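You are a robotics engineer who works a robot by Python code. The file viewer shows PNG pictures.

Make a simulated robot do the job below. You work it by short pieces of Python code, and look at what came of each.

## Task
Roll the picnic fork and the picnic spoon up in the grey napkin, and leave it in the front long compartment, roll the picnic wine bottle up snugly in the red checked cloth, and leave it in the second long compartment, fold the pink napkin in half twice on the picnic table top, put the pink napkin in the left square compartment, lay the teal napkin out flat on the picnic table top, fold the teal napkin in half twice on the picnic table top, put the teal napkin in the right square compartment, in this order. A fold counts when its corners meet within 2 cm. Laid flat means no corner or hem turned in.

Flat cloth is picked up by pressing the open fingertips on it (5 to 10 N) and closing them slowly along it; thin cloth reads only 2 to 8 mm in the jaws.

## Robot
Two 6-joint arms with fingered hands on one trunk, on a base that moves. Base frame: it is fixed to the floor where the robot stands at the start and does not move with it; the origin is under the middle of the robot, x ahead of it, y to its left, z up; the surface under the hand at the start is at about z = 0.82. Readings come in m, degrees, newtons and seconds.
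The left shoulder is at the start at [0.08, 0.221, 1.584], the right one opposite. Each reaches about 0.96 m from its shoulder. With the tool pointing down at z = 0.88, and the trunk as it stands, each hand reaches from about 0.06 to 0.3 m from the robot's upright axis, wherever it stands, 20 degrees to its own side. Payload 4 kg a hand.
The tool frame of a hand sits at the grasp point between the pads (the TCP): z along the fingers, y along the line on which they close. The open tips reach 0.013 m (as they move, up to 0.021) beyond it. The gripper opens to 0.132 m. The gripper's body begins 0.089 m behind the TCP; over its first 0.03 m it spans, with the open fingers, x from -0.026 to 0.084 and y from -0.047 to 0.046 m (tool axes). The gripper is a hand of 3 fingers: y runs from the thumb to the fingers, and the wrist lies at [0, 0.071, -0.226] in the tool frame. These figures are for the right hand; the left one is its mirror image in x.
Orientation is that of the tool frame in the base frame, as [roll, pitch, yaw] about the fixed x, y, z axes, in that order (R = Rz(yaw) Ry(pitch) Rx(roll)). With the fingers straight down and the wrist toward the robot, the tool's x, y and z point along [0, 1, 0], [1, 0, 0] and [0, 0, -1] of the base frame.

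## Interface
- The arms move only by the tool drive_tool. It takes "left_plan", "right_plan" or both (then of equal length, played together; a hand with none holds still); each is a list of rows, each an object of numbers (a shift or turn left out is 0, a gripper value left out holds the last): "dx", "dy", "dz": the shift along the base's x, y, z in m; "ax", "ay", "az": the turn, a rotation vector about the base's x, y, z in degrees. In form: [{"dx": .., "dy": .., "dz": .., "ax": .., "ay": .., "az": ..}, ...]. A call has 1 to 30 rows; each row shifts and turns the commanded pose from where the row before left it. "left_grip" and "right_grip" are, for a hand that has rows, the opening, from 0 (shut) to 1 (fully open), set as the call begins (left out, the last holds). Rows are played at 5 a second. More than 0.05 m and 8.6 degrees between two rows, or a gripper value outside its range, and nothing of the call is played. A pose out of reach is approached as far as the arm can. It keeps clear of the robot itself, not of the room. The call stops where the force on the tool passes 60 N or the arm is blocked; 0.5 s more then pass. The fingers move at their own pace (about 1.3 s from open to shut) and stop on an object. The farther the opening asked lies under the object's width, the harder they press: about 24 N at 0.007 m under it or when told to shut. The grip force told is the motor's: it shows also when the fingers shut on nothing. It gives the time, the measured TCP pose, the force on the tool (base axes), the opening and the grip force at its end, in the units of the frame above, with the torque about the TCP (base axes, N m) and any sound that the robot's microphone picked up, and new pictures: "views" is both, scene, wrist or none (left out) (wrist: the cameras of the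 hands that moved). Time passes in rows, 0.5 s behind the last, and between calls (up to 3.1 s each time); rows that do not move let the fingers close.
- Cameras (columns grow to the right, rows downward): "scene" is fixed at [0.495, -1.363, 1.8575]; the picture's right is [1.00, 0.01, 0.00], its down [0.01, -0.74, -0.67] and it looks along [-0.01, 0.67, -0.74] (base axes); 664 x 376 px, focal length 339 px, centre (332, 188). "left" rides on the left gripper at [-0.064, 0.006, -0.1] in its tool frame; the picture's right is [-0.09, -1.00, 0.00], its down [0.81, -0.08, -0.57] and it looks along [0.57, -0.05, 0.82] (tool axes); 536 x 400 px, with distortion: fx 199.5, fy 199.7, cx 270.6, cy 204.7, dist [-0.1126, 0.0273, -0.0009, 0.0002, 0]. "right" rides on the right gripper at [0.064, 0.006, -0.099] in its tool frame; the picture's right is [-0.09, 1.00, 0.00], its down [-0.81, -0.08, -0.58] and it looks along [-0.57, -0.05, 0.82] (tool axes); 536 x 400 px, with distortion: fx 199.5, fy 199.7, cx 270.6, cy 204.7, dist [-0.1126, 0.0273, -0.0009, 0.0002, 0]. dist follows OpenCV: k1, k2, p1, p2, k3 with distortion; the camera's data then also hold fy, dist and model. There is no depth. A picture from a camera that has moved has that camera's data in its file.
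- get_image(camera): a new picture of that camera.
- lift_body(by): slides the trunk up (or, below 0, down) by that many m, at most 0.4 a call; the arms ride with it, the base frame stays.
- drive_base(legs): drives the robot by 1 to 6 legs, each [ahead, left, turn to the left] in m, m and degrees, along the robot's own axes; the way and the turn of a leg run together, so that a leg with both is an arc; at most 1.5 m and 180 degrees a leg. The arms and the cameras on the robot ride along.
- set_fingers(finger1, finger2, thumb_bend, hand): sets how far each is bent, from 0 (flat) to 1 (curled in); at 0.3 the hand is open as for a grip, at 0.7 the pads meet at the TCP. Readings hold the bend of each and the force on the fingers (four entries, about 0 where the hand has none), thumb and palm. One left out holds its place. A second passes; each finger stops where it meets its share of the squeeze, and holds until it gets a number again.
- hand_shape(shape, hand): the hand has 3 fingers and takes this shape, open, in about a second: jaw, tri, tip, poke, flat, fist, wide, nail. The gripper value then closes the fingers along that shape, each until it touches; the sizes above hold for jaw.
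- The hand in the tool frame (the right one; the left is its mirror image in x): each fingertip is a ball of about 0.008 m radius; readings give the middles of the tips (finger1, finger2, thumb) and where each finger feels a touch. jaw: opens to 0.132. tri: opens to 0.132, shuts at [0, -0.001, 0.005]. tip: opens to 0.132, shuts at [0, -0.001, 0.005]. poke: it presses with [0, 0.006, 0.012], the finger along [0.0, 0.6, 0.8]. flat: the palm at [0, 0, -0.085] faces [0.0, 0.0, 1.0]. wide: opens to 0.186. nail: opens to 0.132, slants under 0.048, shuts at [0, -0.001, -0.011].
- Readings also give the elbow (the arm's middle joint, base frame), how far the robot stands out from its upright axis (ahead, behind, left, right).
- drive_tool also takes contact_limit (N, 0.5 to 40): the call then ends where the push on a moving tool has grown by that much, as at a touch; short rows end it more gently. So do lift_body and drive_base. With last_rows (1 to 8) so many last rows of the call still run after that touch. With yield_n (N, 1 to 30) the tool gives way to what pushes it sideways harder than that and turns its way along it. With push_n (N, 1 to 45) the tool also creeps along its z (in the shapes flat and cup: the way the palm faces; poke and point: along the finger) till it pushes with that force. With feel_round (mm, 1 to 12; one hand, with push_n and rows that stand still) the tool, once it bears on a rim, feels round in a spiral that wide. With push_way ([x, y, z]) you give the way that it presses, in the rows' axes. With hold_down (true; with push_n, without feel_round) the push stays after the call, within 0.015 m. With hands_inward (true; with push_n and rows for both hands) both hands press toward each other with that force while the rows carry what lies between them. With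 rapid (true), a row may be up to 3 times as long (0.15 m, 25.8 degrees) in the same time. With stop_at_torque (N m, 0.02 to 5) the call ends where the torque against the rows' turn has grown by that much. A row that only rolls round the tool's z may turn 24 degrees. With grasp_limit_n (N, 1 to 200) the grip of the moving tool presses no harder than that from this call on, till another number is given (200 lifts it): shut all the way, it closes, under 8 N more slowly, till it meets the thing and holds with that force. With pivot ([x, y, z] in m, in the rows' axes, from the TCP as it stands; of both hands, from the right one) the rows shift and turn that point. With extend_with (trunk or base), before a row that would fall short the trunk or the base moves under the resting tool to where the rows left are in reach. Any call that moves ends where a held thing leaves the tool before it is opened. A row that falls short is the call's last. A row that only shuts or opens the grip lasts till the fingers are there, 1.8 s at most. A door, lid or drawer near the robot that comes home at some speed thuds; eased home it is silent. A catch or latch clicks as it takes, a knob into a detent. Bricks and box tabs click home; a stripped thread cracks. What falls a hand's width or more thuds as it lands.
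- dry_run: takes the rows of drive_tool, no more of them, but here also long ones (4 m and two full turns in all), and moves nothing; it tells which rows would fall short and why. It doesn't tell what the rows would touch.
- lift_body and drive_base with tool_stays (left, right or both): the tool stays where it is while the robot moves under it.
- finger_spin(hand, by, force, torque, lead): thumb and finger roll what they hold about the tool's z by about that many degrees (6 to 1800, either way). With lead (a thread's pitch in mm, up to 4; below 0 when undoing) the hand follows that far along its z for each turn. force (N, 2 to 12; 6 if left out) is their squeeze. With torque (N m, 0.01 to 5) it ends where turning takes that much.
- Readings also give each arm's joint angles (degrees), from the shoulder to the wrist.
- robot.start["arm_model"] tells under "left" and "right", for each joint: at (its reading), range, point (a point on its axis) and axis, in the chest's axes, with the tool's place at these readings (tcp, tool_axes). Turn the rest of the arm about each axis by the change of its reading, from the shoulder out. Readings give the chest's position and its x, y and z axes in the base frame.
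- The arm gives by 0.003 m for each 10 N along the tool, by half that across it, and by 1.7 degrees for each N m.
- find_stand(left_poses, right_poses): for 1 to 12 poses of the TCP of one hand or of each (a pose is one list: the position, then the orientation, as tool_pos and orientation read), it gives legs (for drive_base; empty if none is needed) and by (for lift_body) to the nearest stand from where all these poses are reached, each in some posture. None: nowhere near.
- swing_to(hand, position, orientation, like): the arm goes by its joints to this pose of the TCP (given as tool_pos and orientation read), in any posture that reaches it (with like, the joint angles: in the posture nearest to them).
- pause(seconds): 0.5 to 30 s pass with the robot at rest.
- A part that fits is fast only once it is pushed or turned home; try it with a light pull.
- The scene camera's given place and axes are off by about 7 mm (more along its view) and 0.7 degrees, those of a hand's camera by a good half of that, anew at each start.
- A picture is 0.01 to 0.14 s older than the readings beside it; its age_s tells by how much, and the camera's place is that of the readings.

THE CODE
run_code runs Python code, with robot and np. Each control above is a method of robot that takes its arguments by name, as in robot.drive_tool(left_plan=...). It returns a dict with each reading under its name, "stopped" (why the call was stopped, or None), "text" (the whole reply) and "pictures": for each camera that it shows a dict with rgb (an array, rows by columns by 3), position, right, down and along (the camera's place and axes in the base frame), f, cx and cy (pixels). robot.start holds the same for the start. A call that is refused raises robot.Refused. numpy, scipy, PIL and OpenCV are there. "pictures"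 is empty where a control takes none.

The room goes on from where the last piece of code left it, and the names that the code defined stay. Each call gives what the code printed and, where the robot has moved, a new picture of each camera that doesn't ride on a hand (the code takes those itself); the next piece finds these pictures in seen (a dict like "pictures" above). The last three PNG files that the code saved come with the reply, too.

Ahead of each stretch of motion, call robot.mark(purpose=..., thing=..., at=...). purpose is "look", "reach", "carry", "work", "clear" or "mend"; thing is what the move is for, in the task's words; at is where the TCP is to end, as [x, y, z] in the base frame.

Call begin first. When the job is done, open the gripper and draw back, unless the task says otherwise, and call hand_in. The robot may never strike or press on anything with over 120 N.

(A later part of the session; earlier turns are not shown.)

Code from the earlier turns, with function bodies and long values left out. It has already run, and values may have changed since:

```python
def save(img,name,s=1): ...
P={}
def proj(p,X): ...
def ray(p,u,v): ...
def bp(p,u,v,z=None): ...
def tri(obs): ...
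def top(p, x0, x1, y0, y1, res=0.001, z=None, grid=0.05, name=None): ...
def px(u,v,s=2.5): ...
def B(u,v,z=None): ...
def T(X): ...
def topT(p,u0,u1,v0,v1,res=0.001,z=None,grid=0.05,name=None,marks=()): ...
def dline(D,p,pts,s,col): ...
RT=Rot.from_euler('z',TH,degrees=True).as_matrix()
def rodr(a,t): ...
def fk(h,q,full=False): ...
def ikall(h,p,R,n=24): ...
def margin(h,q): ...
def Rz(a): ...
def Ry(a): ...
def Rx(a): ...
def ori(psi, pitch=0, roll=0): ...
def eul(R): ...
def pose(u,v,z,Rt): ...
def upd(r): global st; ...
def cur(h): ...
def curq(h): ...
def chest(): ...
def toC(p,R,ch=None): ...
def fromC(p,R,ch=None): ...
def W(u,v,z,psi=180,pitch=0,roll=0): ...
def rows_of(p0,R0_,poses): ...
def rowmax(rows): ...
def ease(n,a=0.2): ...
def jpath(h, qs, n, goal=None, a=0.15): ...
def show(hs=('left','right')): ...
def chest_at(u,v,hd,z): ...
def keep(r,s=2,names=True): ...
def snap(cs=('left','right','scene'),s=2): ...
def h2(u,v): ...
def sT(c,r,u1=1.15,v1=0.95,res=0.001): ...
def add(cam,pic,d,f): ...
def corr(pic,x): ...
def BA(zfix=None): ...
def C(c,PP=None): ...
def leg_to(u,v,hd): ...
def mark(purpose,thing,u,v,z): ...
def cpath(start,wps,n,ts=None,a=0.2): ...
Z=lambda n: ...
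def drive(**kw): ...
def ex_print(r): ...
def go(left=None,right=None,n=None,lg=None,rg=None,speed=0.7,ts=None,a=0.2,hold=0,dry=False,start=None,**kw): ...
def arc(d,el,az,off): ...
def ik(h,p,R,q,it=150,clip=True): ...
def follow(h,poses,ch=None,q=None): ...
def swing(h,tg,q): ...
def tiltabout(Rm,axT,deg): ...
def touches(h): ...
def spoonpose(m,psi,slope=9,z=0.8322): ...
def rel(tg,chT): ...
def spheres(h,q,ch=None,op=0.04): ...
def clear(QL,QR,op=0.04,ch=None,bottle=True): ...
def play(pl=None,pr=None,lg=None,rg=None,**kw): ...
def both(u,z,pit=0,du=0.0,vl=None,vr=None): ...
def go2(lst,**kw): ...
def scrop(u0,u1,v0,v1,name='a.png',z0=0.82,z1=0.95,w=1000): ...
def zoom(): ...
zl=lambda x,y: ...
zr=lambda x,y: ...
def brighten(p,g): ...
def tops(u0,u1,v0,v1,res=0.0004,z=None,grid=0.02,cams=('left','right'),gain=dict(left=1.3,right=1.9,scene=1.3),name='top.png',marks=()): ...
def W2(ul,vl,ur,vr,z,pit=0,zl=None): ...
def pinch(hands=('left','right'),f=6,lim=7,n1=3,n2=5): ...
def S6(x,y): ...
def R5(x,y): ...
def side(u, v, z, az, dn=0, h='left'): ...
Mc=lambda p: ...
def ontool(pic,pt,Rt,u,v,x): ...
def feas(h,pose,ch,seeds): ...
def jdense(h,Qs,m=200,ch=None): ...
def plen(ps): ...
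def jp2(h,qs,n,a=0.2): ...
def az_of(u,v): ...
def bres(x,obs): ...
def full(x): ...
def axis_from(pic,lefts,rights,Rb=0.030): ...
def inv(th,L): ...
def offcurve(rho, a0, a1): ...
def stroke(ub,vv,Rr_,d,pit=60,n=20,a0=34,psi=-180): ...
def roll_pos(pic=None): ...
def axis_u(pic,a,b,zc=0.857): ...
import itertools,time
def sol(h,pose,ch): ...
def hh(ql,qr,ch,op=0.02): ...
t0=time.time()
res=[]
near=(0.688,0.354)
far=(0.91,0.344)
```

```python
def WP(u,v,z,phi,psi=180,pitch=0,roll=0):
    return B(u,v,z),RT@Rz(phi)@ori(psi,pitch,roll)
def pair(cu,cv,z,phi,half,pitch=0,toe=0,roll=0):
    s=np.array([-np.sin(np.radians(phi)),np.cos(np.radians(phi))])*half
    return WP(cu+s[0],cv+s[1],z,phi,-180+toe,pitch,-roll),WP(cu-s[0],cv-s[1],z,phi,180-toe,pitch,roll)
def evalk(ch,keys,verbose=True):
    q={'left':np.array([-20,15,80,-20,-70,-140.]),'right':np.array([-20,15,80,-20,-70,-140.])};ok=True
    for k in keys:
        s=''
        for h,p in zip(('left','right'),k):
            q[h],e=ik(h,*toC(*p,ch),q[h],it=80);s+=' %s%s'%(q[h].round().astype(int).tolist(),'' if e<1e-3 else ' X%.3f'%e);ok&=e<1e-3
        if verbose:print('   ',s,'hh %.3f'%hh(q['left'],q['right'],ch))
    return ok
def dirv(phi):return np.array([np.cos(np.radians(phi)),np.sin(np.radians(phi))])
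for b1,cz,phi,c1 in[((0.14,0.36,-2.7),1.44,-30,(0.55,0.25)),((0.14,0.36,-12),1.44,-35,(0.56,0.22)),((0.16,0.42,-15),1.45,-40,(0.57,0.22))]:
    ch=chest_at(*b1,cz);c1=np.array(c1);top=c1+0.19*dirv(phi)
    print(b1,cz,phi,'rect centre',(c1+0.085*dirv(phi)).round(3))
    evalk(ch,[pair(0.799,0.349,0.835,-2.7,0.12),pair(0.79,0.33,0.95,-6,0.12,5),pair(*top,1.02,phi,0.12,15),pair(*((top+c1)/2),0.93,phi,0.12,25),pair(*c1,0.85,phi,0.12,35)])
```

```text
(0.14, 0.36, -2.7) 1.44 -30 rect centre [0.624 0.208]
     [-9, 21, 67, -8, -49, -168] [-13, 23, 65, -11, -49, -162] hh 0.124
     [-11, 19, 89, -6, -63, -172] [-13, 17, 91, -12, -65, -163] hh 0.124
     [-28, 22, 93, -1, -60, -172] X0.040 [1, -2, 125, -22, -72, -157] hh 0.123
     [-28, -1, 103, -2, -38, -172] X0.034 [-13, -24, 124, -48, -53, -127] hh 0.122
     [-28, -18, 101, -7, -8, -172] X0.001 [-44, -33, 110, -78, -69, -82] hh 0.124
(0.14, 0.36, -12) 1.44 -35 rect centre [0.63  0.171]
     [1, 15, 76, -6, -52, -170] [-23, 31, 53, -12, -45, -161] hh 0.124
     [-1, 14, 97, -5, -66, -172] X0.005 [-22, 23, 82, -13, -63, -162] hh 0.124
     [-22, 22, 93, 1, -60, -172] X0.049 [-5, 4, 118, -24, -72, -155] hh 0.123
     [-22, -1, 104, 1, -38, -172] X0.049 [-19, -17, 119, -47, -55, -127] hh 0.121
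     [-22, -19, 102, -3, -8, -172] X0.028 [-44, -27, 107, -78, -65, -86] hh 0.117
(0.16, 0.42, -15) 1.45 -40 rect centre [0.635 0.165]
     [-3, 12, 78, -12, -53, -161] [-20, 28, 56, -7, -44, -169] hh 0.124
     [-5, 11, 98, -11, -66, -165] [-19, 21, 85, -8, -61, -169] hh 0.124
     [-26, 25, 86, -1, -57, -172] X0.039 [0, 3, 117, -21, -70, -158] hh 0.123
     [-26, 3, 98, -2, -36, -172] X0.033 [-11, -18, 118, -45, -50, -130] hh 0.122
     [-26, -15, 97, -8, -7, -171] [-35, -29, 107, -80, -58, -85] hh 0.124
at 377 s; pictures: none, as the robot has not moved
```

```python
for cz in(1.44,1.47):
    ch=chest_at(0,0,0,cz);print('chest',cz)
    for half,toe,roll in((0.118,3,0),(0.064,0,0),(0.064,6,0)):
        print(' half',half,toe)
        x0=0.64 if half>0.1 else 0.56
        evalk(ch,[pair(x0,0,0.835,0,half,0,toe),pair(0.6,0,1.02,0,half,10,toe),pair(0.51,0,0.93,0,half,22,toe),pair(0.42,0,0.85,0,half,35,toe)])
```

```text
chest 1.44
 half 0.118 3
     [-12, 19, 71, -13, -52, -160] [-12, 19, 71, -12, -52, -160] hh 0.113
     [-15, 12, 110, -14, -74, -164] [-14, 12, 110, -13, -74, -164] hh 0.113
     [-21, -12, 116, -28, -48, -148] [-21, -12, 116, -28, -48, -148] hh 0.113
     [-35, -28, 108, -78, -37, -91] [-35, -28, 108, -78, -36, -92] hh 0.113
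 half 0.064 0
     [-21, 9, 85, -16, -57, -154] [-21, 9, 85, -16, -57, -155] hh 0.012
     [-21, 14, 107, -17, -74, -161] [-21, 14, 107, -16, -74, -162] hh 0.012
     [-30, -9, 113, -34, -51, -142] [-29, -9, 113, -34, -51, -143] hh 0.012
     [-46, -23, 105, -77, -46, -93] [-46, -24, 105, -77, -45, -93] hh 0.012
 half 0.064 6
     [-22, 9, 84, -21, -59, -147] [-22, 9, 85, -20, -59, -147] hh -0.003
     [-22, 14, 106, -21, -75, -155] [-22, 14, 107, -21, -75, -155] hh -0.003
     [-31, -8, 113, -38, -54, -134] [-30, -8, 113, -38, -54, -135] hh -0.003
     [-47, -23, 104, -77, -51, -88] [-47, -23, 105, -77, -50, -89] hh -0.003
chest 1.47
 half 0.118 3
     [-12, 20, 64, -14, -46, -158] [-12, 20, 65, -13, -46, -159] hh 0.113
     [-15, 10, 107, -14, -69, -163] [-14, 10, 107, -14, -69, -163] hh 0.113
     [-21, -13, 112, -30, -43, -144] [-21, -13, 112, -30, -43, -145] hh 0.113
     [-35, -27, 102, -85, -36, -84] [-35, -27, 102, -85, -36, -84] hh 0.113
 half 0.064 0
     [-21, 9, 79, -17, -52, -153] [-21, 9, 80, -17, -52, -153] hh 0.012
     [-21, 12, 104, -17, -69, -160] [-21, 12, 104, -17, -69, -160] hh 0.012
     [-30, -9, 109, -36, -47, -138] [-29, -9, 109, -36, -47, -139] hh 0.012
     [-46, -22, 99, -82, -45, -86] [-46, -22, 99, -82, -44, -86] hh 0.012
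 half 0.064 6
     [-22, 10, 79, -22, -54, -145] [-22, 9, 79, -22, -54, -145] hh -0.003
     [-22, 13, 103, -21, -71, -153] [-22, 12, 104, -21, -71, -153] hh -0.003
     [-31, -9, 108, -41, -51, -130] [-30, -9, 108, -41, -50, -131] hh -0.003
     [-48, -21, 98, -81, -50, -82] [-47, -22, 99, -81, -49, -82] hh -0.003
at 377 s; pictures: none, as the robot has not moved
```

```python
mark('reach','pink napkin',0.799,0.349,0.836)
r=upd(robot.drive_base(legs=[leg_to(0.165,0.372,-2.7)]));ex_print(r);show()
hv=pair(0.795,0.349,0.925,-2.7,0.118,0,3)
n=14
pl=cpath(cur('left'),[hv[0]],n);pr_=cpath(cur('right'),[hv[1]],n)
QL,e1=follow('left',pl);QR,e2=follow('right',pr_);print(e1,e2,QL[-1].round(),QR[-1].round(),QR[:,5].min(),rowmax(rows_of(*cur('right'),pr_)));clear(QL,QR,bottle=False);
```

```text
left uvz [0.65  0.264 0.965] z-ax [ 0.    0.01 -1.  ] y-ax [-1.    0.06 -0.  ] F [-0.1 -0.8  0. ] open 0.0773 grip 0.0 q [ -44.   14.   98.  -27.  -82. -139.] ff [0.0, 0.0, 0.1, 0.0, 0.1, 0.0]
right uvz [0.478 0.05  1.021] z-ax [-0.  0. -1.] y-ax [-0.75  0.66  0.01] F [ 0.1 -0.6 -0.9] open 0.0178 grip 0.1 q [  18.  -22.  146.  -12.  -86. -164.] ff [0.0, 0.1, 0.1, 0.0, 0.0, 0.0]
t 382.2 stopped None base [0.174 0.398] -3.6 chest z 1.4509
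8.288203512617726e-05 1.1939286971511042e-05 [ -14.   16.   88.  -12.  -66. -161.] [ -12.   16.   88.  -10.  -66. -165.] -165.32465916040132 (np.float64(0.030990428957110776), np.float64(2.9430951695020124))
min hand-hand 0.102 bottle 9.000 table L 0.093 R 0.092
at 382 s; pictures: scene
```

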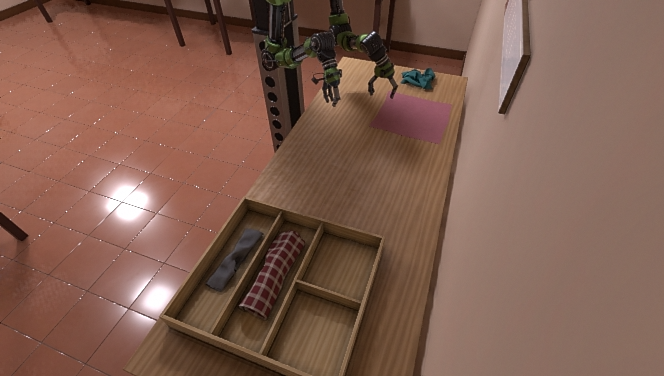

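```python
play(pl,pr_,lg=0.2,rg=0.2);show();snap();PP1=dict(P)
tops(0.59,1.01,0.13,0.57,res=0.0006,cams=('left','right'))
```

```text
left uvz [0.802 0.468 0.924] z-ax [-0.    0.01 -1.  ] y-ax [-1. -0.  0.] F [-0.3 -0.6  0. ] open 0.0265 grip 0.1 q [ -14.   16.   88.  -12.  -66. -161.] ff [0.0, 0.0, 0.0, 0.0, 0.0, 0.0]
right uvz [0.792 0.232 0.923] z-ax [ 0.01  0.   -1.  ] y-ax [-0.99  0.1  -0.01] F [ 0.1  0.4 -0.4] open 0.0249 grip 0.1 q [ -12.   16.   88.  -10.  -65. -165.] ff [0.0, 0.1, 0.1, 0.1, 0.0, 0.0]
t 386.3 stopped None base [0.174 0.398] -3.6 chest z 1.4503
at 386 s; pictures: scene, left.png, right.png, top.png
```

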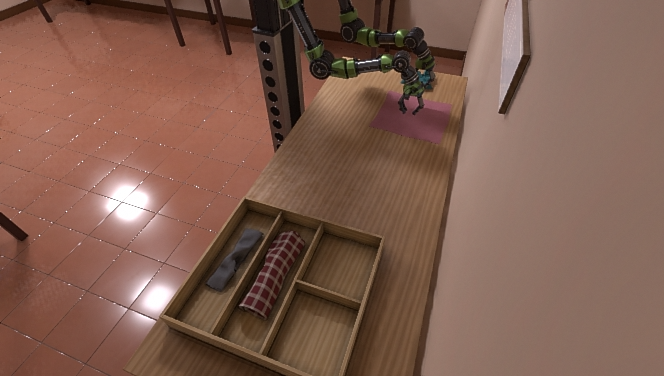

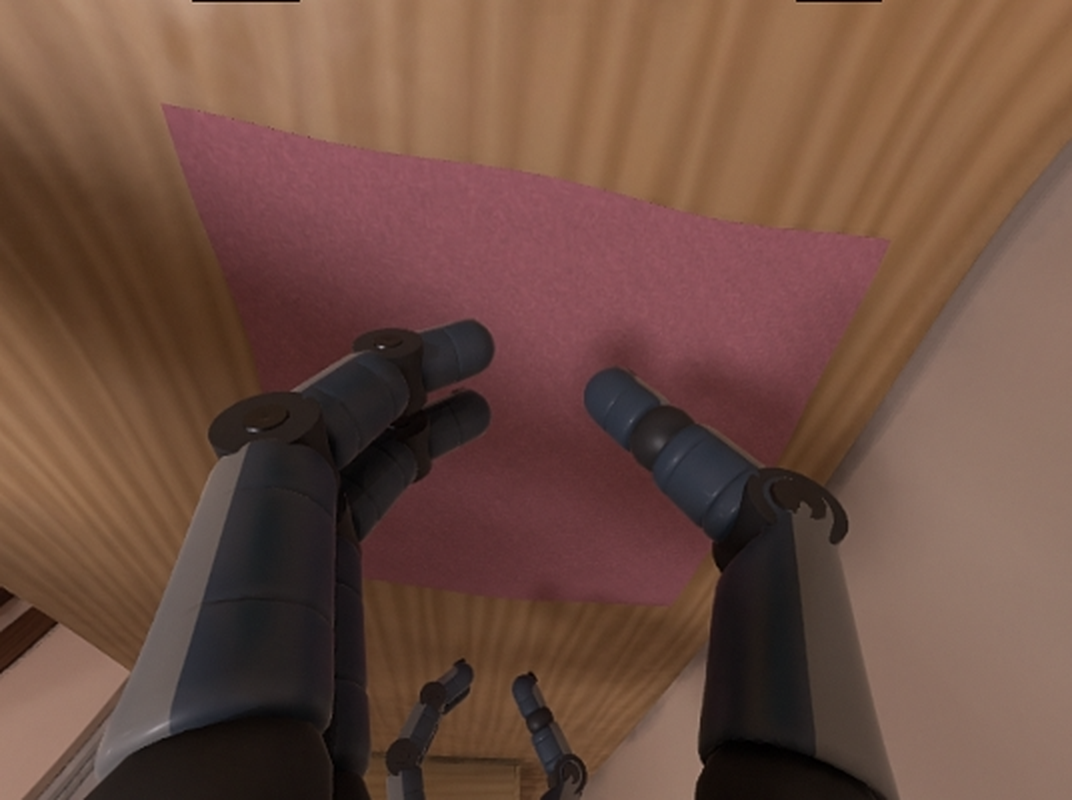

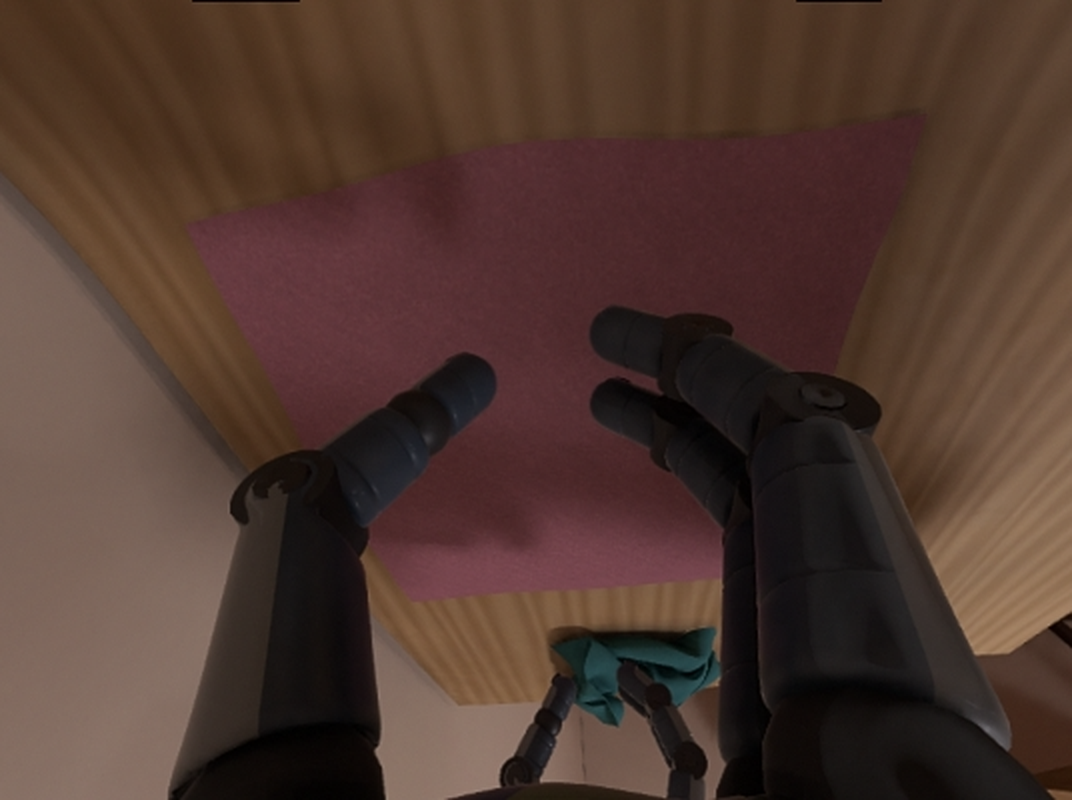

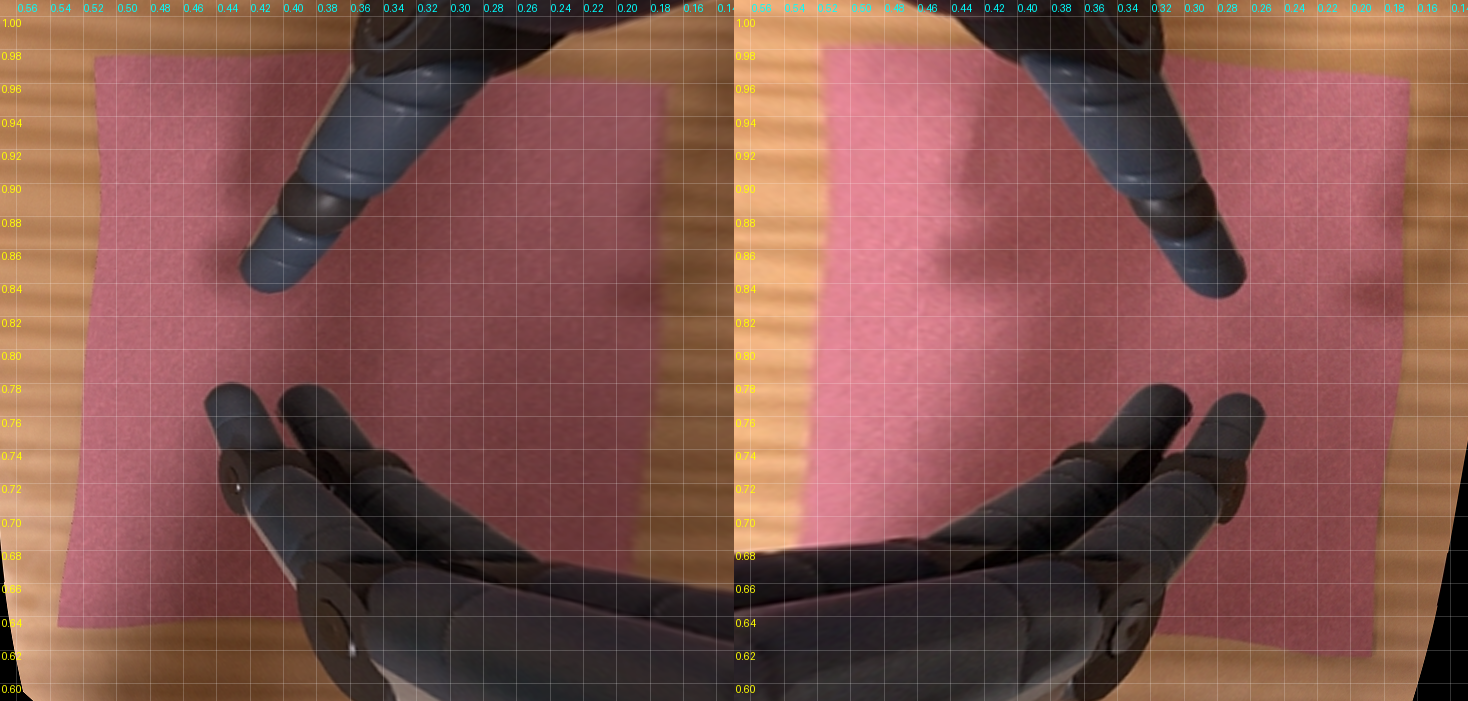

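```python
L=C('left');Rr=C('right')
print([T(bp(L,*h2(*a),0.823)).round(4)[:2] for a in[(162,104),(889,240)]],[T(bp(Rr,*h2(*a),0.823)).round(4)[:2] for a in[(926,114),(190,225)]])
go(left=WP(0.805,0.468,0.837,-3,-178),right=WP(0.792,0.232,0.837,-3,178),n=8)
show()
pinch(n2=6)
show();snap();zoom()
tops(0.59,1.01,0.13,0.57,res=0.0006,cams=('left','right'))
```

```text
[array([0.635, 0.535]), array([0.975, 0.513])] [array([0.616, 0.188]), array([0.96 , 0.166])]
left uvz [0.802 0.469 0.836] z-ax [-0. -0. -1.] y-ax [-1.    0.01  0.  ] F [-0.6  0.5 -0.2] open 0.0265 grip 0.1 q [ -14.   16.   74.  -13.  -52. -159.] ff [0.1, 0.0, 0.1, 0.1, 0.1, 0.0]
right uvz [0.789 0.232 0.839] z-ax [ 0. -0. -1.] y-ax [-1.    0.08 -0.  ] F [ 0.6 -0.3  0.2] open 0.0249 grip 0.1 q [ -12.   16.   75.  -11.  -52. -164.] ff [0.0, 0.0, 0.0, 0.0, 0.0, 0.0]
t 388.5 stopped None base [0.174 0.398] -3.6 chest z 1.4503
pressed [(array([0.803, 0.467, 0.835]), 9.9), (array([0.79 , 0.231, 0.835]), 4.5)]
left uvz [0.805 0.468 0.836] z-ax [ 0.   -0.01 -1.  ] y-ax [-1.    0.02 -0.  ] F [-1.5 -2.   5.9] open 0.0 grip 7.1 q [ -14.   16.   73.  -13.  -51. -159.] ff [0.1, 0.1, 0.0, 0.0, 0.0, 0.0]
right uvz [0.79  0.232 0.835] z-ax [ 0. -0. -1.] y-ax [-1.    0.08 -0.  ] F [-0.6  0.9  6.2] open 0.0 grip 6.4 q [ -12.   16.   74.  -11.  -51. -163.] ff [0.0, 0.0, 0.1, 0.1, 0.1, 0.0]
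t 391.9 stopped None base [0.174 0.398] -3.6 chest z 1.45
at 392 s; pictures: scene, right.png, left.png, top.png
```

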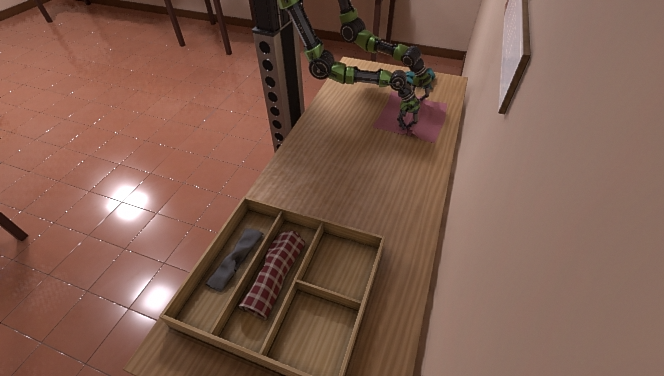

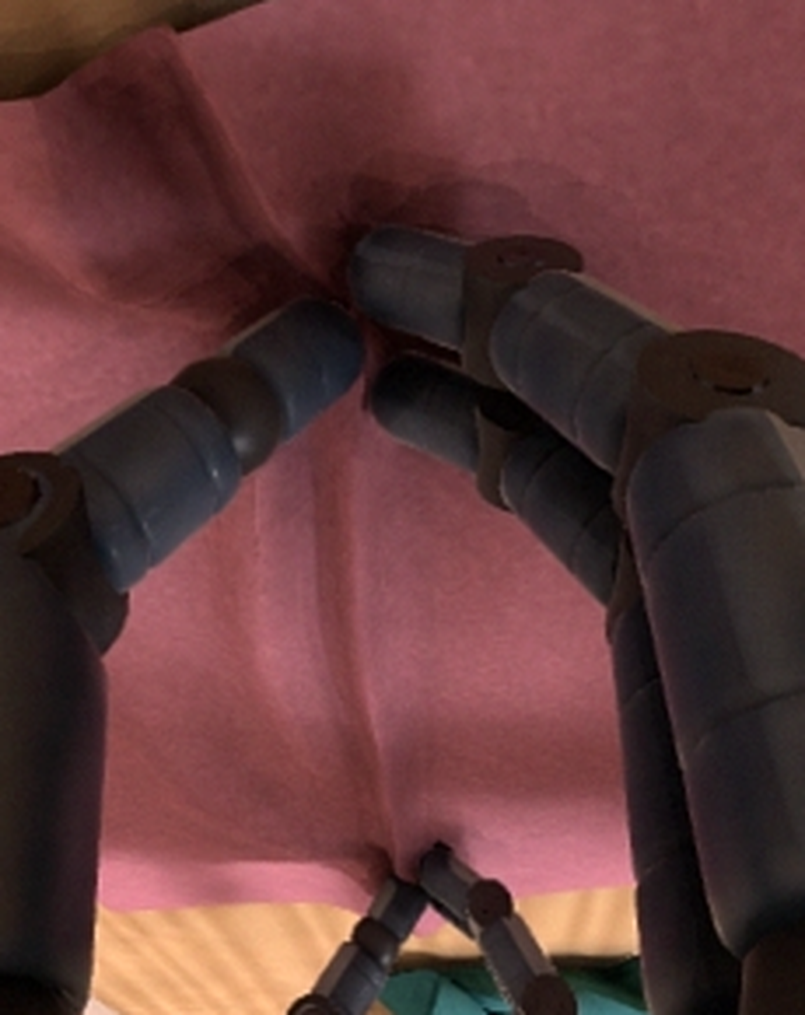

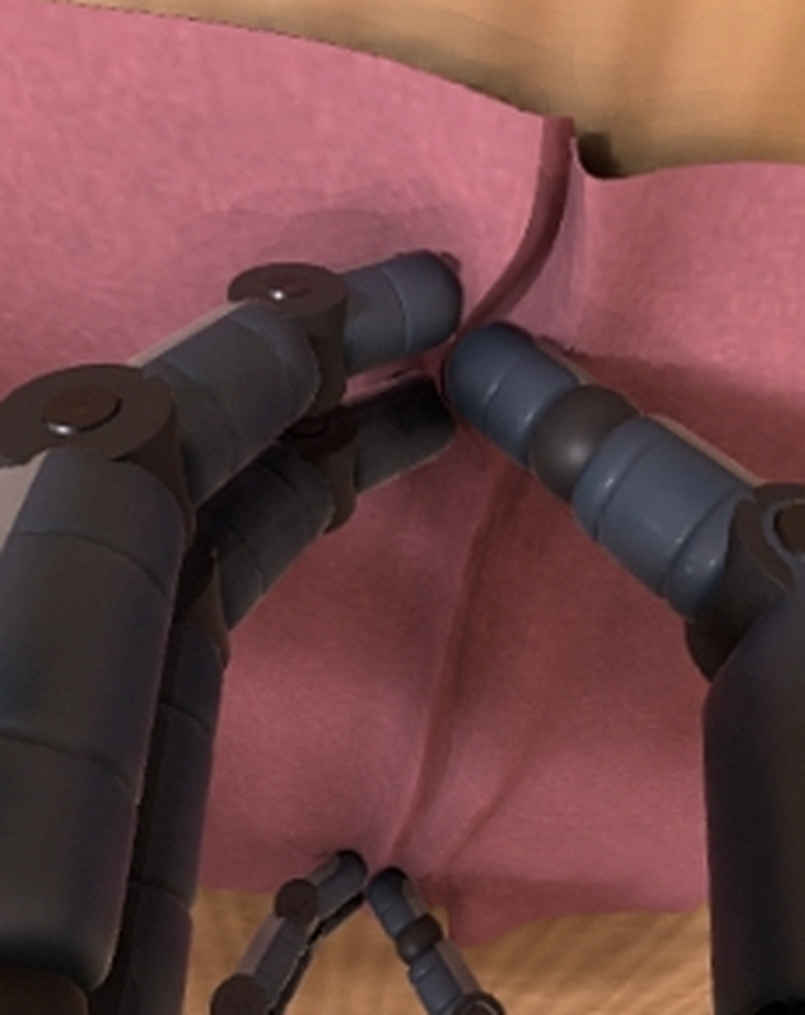

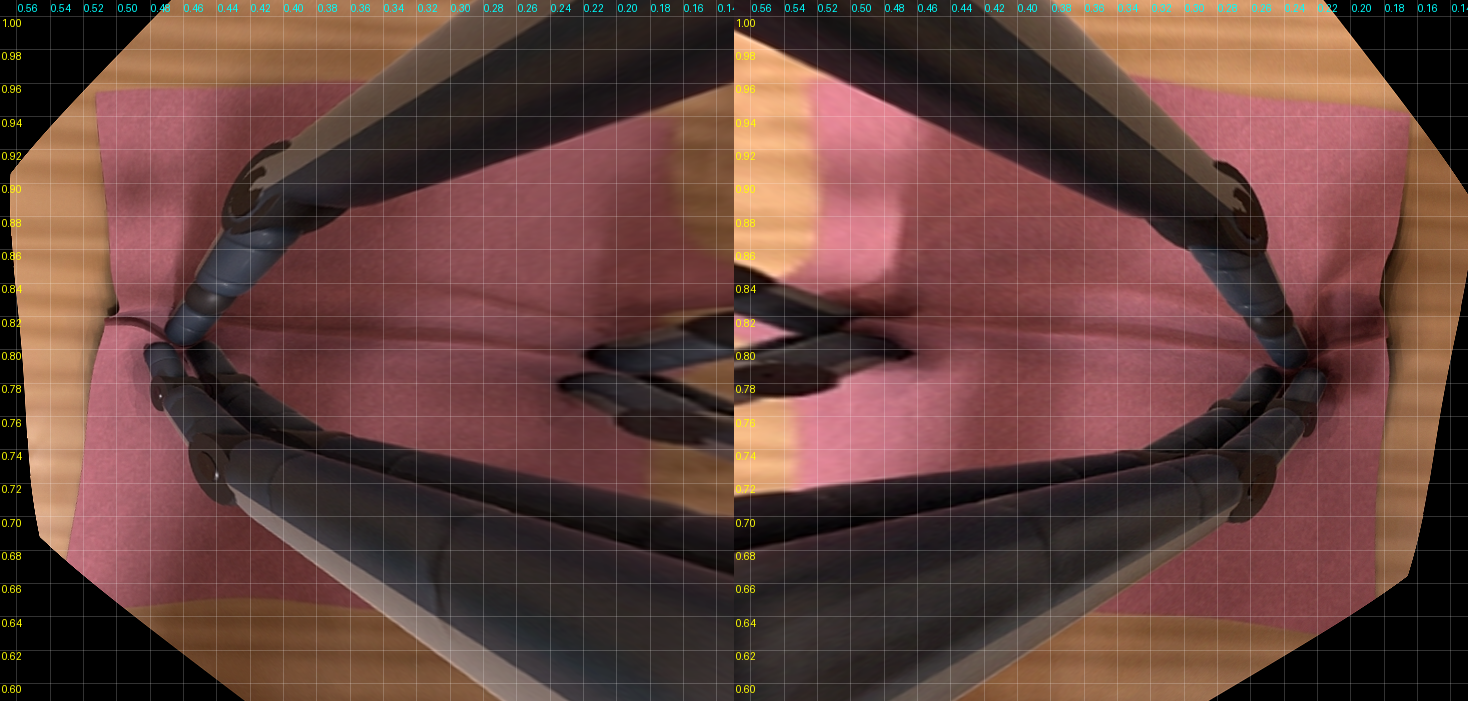

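```python
mark('work','pink napkin',0.76,0.35,1.02)
go(left=WP(0.803,0.467,0.875,-3,-178),right=WP(0.790,0.233,0.875,-3,178),n=5,lg=0,rg=0,grasp_limit_n=14)
show();snap();zoom()
```

```text
left uvz [0.8   0.467 0.872] z-ax [-0.  0. -1.] y-ax [-1.    0.01  0.  ] F [-0.2 -0.8 -0.4] open 0.0 grip 13.8 q [ -14.   16.   80.  -13.  -58. -160.] ff [0.0, 0.1, 0.1, 0.0, 0.0, 0.1]
right uvz [0.789 0.233 0.871] z-ax [-0. -0. -1.] y-ax [-1.    0.09  0.  ] F [ 0.8  1.2 -0.4] open 0.0 grip 14.4 q [ -12.   16.   81.  -10.  -57. -164.] ff [0.0, 0.0, 0.0, 0.0, 0.0, 0.0]
t 393.5 stopped None base [0.174 0.398] -3.6 chest z 1.4485
at 394 s; pictures: scene, right.png, left.png
```

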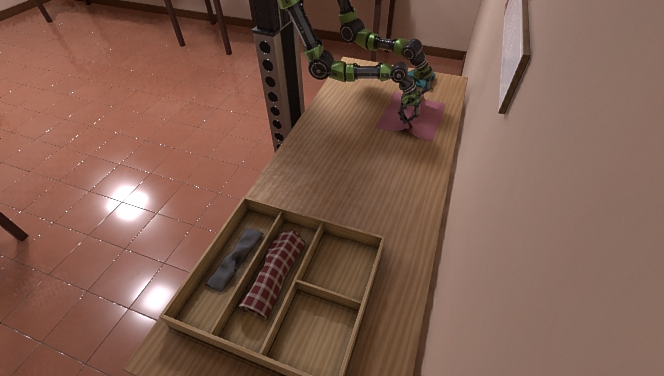

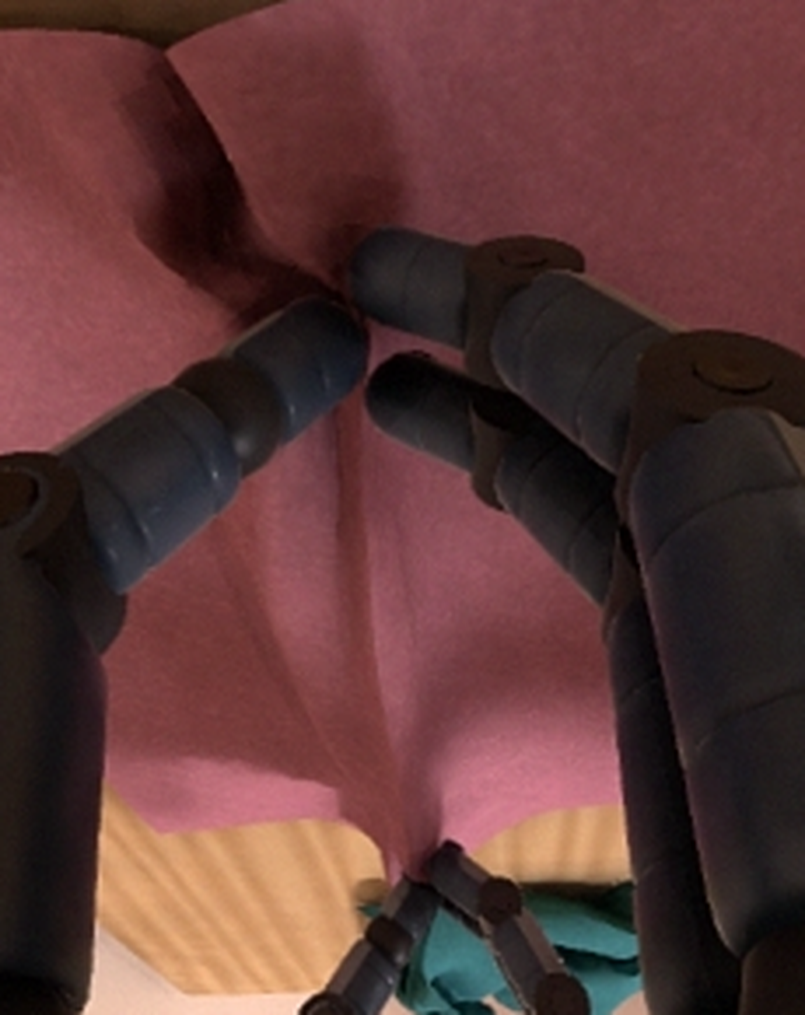

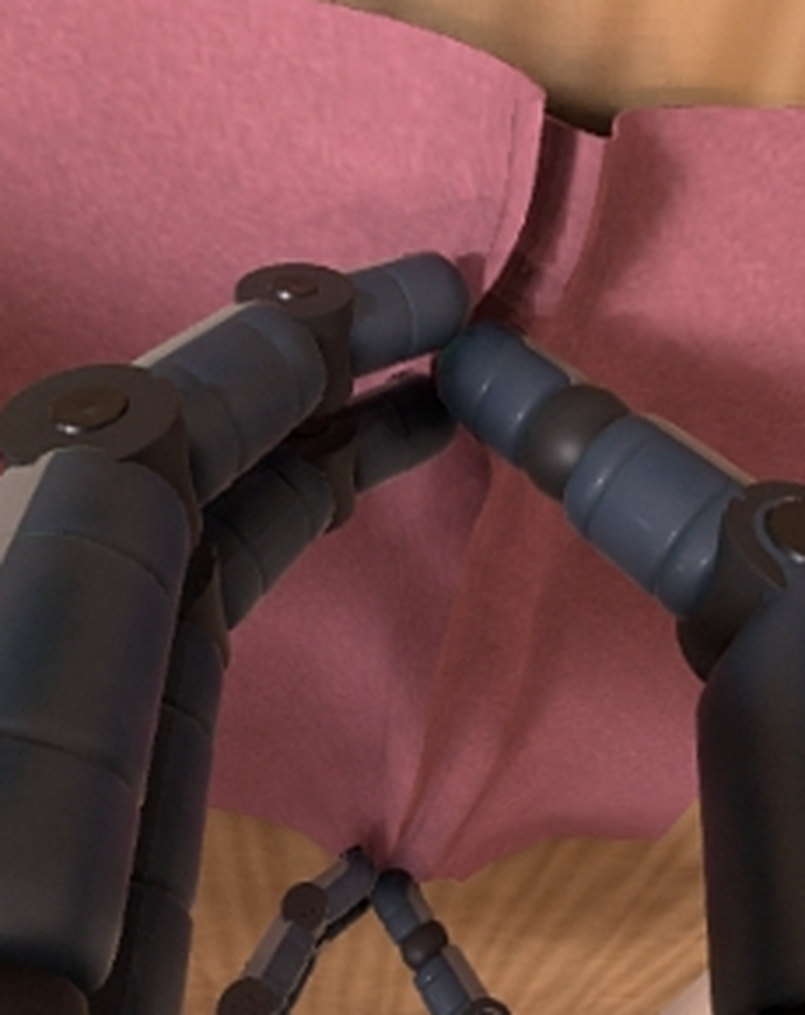

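```python
HALF=0.117
go2([pair(0.792,0.352,0.95,-3,HALF,2,2),pair(0.778,0.358,1.022,-3.3,HALF,6,2)],n=14,lg=0,rg=0,a=0.25,hold=2)
show();snap();scrop(0.6,0.95,0.15,0.55,z1=1.06)
```

```text
left uvz [0.786 0.476 1.023] z-ax [ 0.1  -0.01 -0.99] y-ax [-0.99  0.03 -0.1 ] F [ 0.4 -3.  -0.3] open 0.0 grip 14.7 q [ -14.   14.  107.  -11.  -77. -166.] ff [0.0, 0.0, 0.1, 0.1, 0.0, 0.0]
right uvz [0.772 0.241 1.025] z-ax [ 0.1  -0.   -0.99] y-ax [-0.99  0.09 -0.1 ] F [0.  3.1 0. ] open 0.0 grip 13.6 q [ -14.   14.  107.  -11.  -77. -167.] ff [0.0, 0.0, 0.1, 0.1, 0.1, 0.1]
t 397.3 stopped None base [0.174 0.398] -3.6 chest z 1.4485
at 398 s; pictures: scene, left.png, right.png, a.png
```

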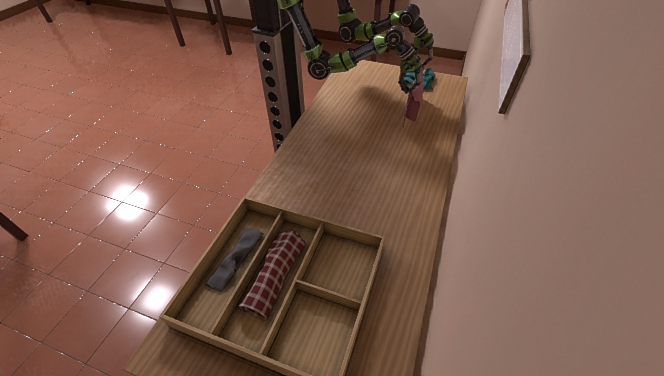

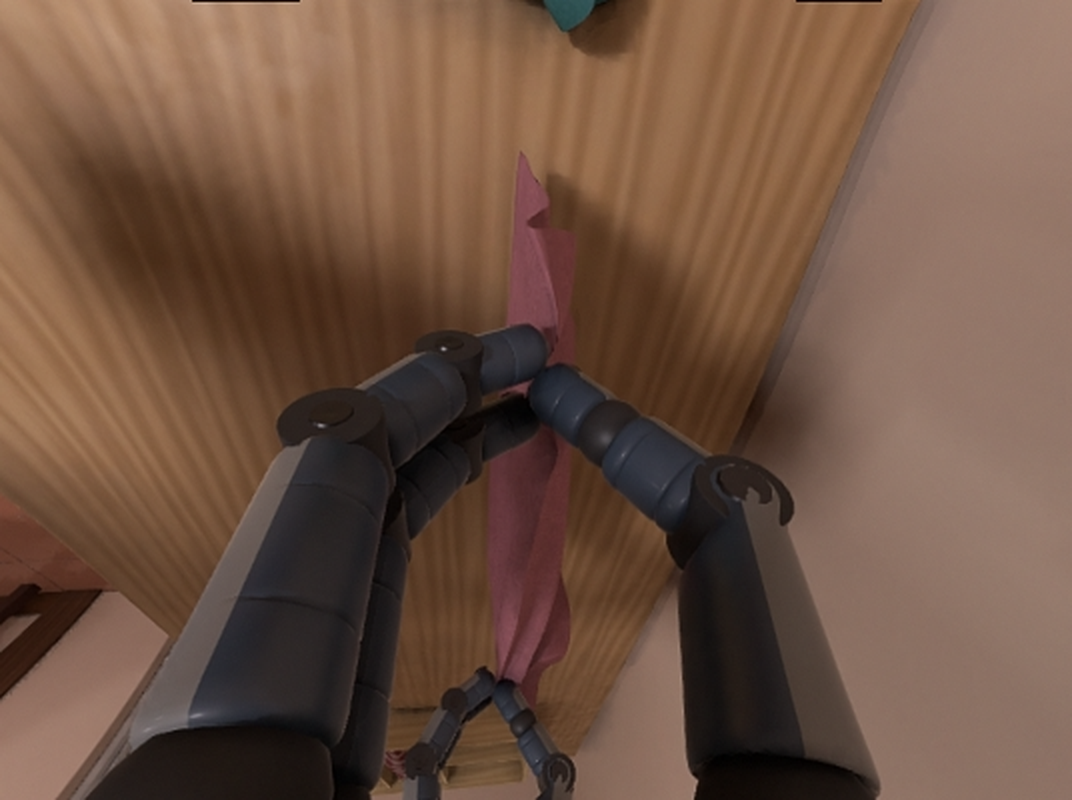

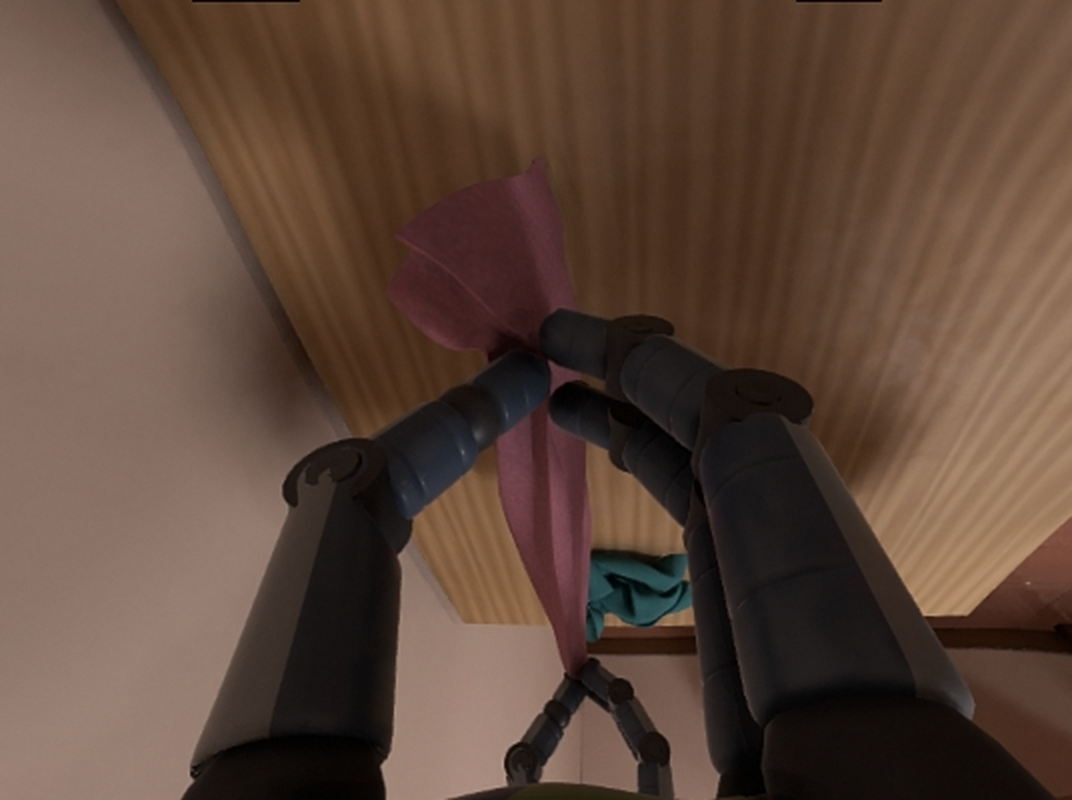

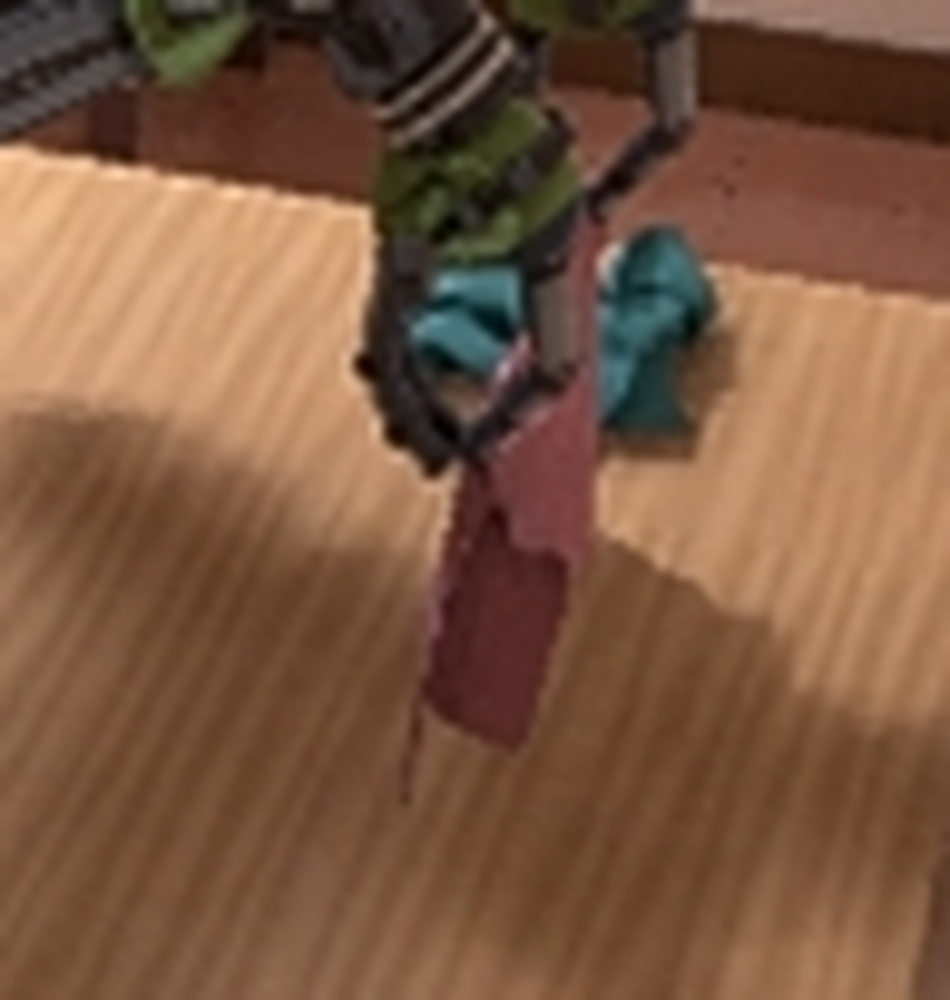

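```python
def scrop_map(u0,u1,v0,v1,z0=0.82,z1=0.95,w=1000):
    pts=np.array([B(u,v,z) for u in(u0,u1) for v in(v0,v1) for z in(z0,z1)]);q=proj(C('scene'),pts)
    a=np.maximum(np.floor(q.min(0)).astype(int),0);b=np.ceil(q.max(0)).astype(int);im=P['scene']['rgb'][a[1]:b[1],a[0]:b[0]];s=w/max(im.shape[:2])
    return lambda x,y:(a[0]+(x+0.5)/s-0.5,a[1]+(y+0.5)/s-0.5)
m=scrop_map(0.6,0.95,0.15,0.55,z1=1.06);S=C('scene');Rr=C('right');L=C('left')
for a,b in[((405,805),(540,158)),((515,750),(398,236)),((515,750),(388,290)),((575,560),(388,290)),((575,560),(398,236)),((430,705),(530,172)),((500,515),(398,236))]:
    X,e=tri([(S,*m(*a)),(Rr,*h2(*b))]);print(a,b,T(X).round(3),round(e[0],4))
save(np.clip(P['right']['rgb'][60:230,175:325]*2.6,0,255).astype(np.uint8),'a.png',6)
save(np.clip(P['left']['rgb'][60:370,215:325]*1.6,0,255).astype(np.uint8),'b.png',3.5)
```

```text
(405, 805) (540, 158) [0.783 0.19  0.862] 0.0017
(515, 750) (398, 236) [0.843 0.203 0.908] 0.0161
(515, 750) (388, 290) [0.849 0.222 0.906] 0.028
(575, 560) (388, 290) [0.834 0.219 0.989] 0.004
(575, 560) (398, 236) [0.828 0.203 0.995] 0.0116
(430, 705) (530, 172) [0.784 0.193 0.918] 0.0034
(500, 515) (398, 236) [0.802 0.195 1.023] 0.0003
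at 398 s; pictures: a.png, b.png
```

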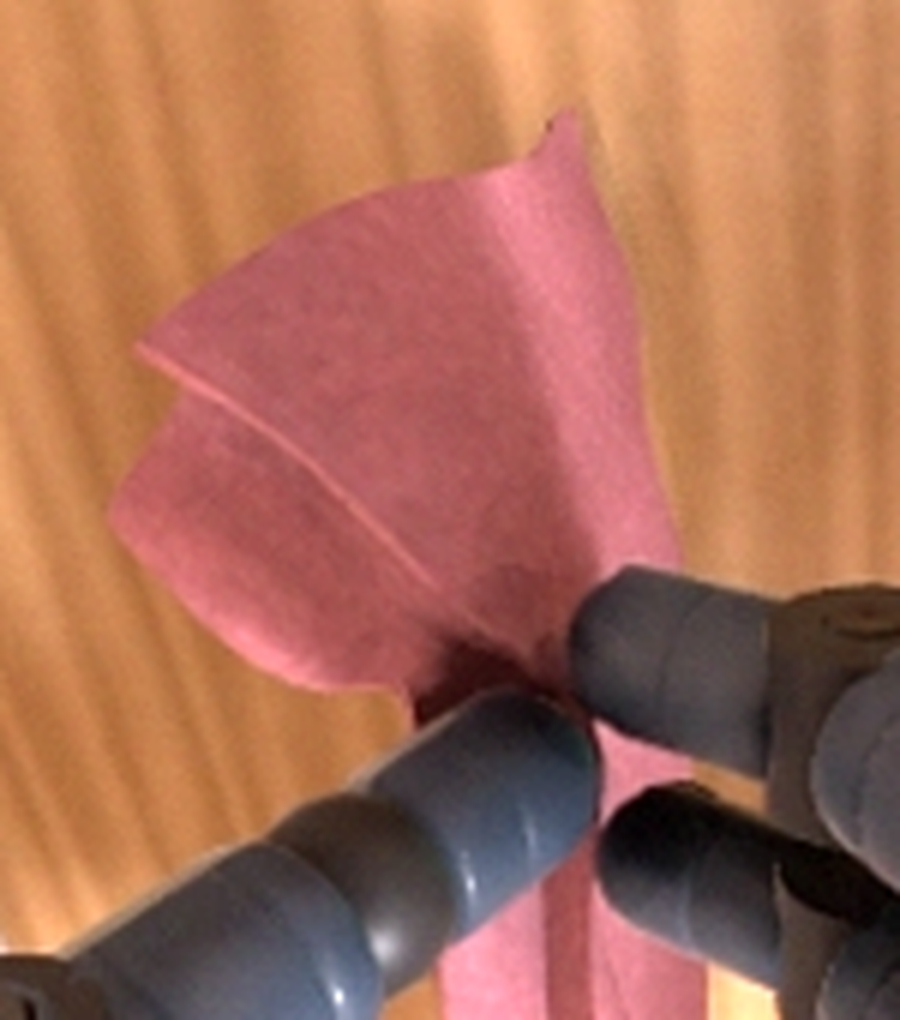

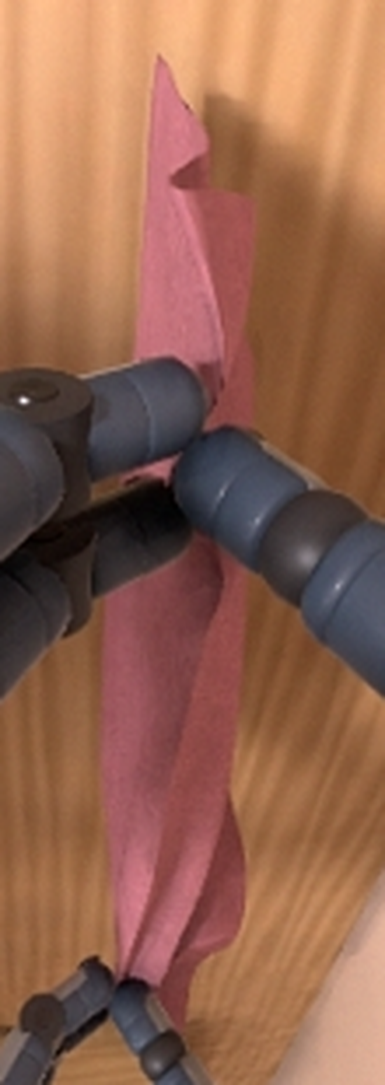

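```python
a,b=pair(0.778,0.358,1.016,-3.3,0.116,6,2)
b=(b[0],RT@Rz(-3.3)@ori(156,6))
go(left=a,right=b,n=6,lg=0,rg=0)
mark('work','pink napkin',0.58,-0.09,1.016)
r=upd(robot.drive_base(legs=[leg_to(0.165,0.35,-45)]));ex_print(r);show()
snap();scrop(0.4,0.75,-0.28,0.12,z1=1.06)
```

```text
left uvz [ 0.669 -0.004  1.015] z-ax [ 0.07 -0.08 -0.99] y-ax [-0.72  0.68 -0.11] F [-1.1 -1.3 -0.9] open 0.0 grip 14.3 q [ -14.   14.  107.  -12.  -75. -165.] ff [0.0, 0.0, 0.0, 0.0, 0.0, 0.1]
right uvz [ 0.503 -0.167  1.015] z-ax [ 0.06 -0.08 -1.  ] y-ax [-0.34  0.93 -0.09] F [2.1 0.6 0.1] open 0.0 grip 14.1 q [ -17.   16.  104.  -27.  -82. -144.] ff [0.0, 0.0, 0.1, 0.0, 0.0, 0.1]
t 402.2 stopped None base [0.165 0.348] -46.2 chest z 1.4506
at 403 s; pictures: scene, left.png, right.png, a.png
```

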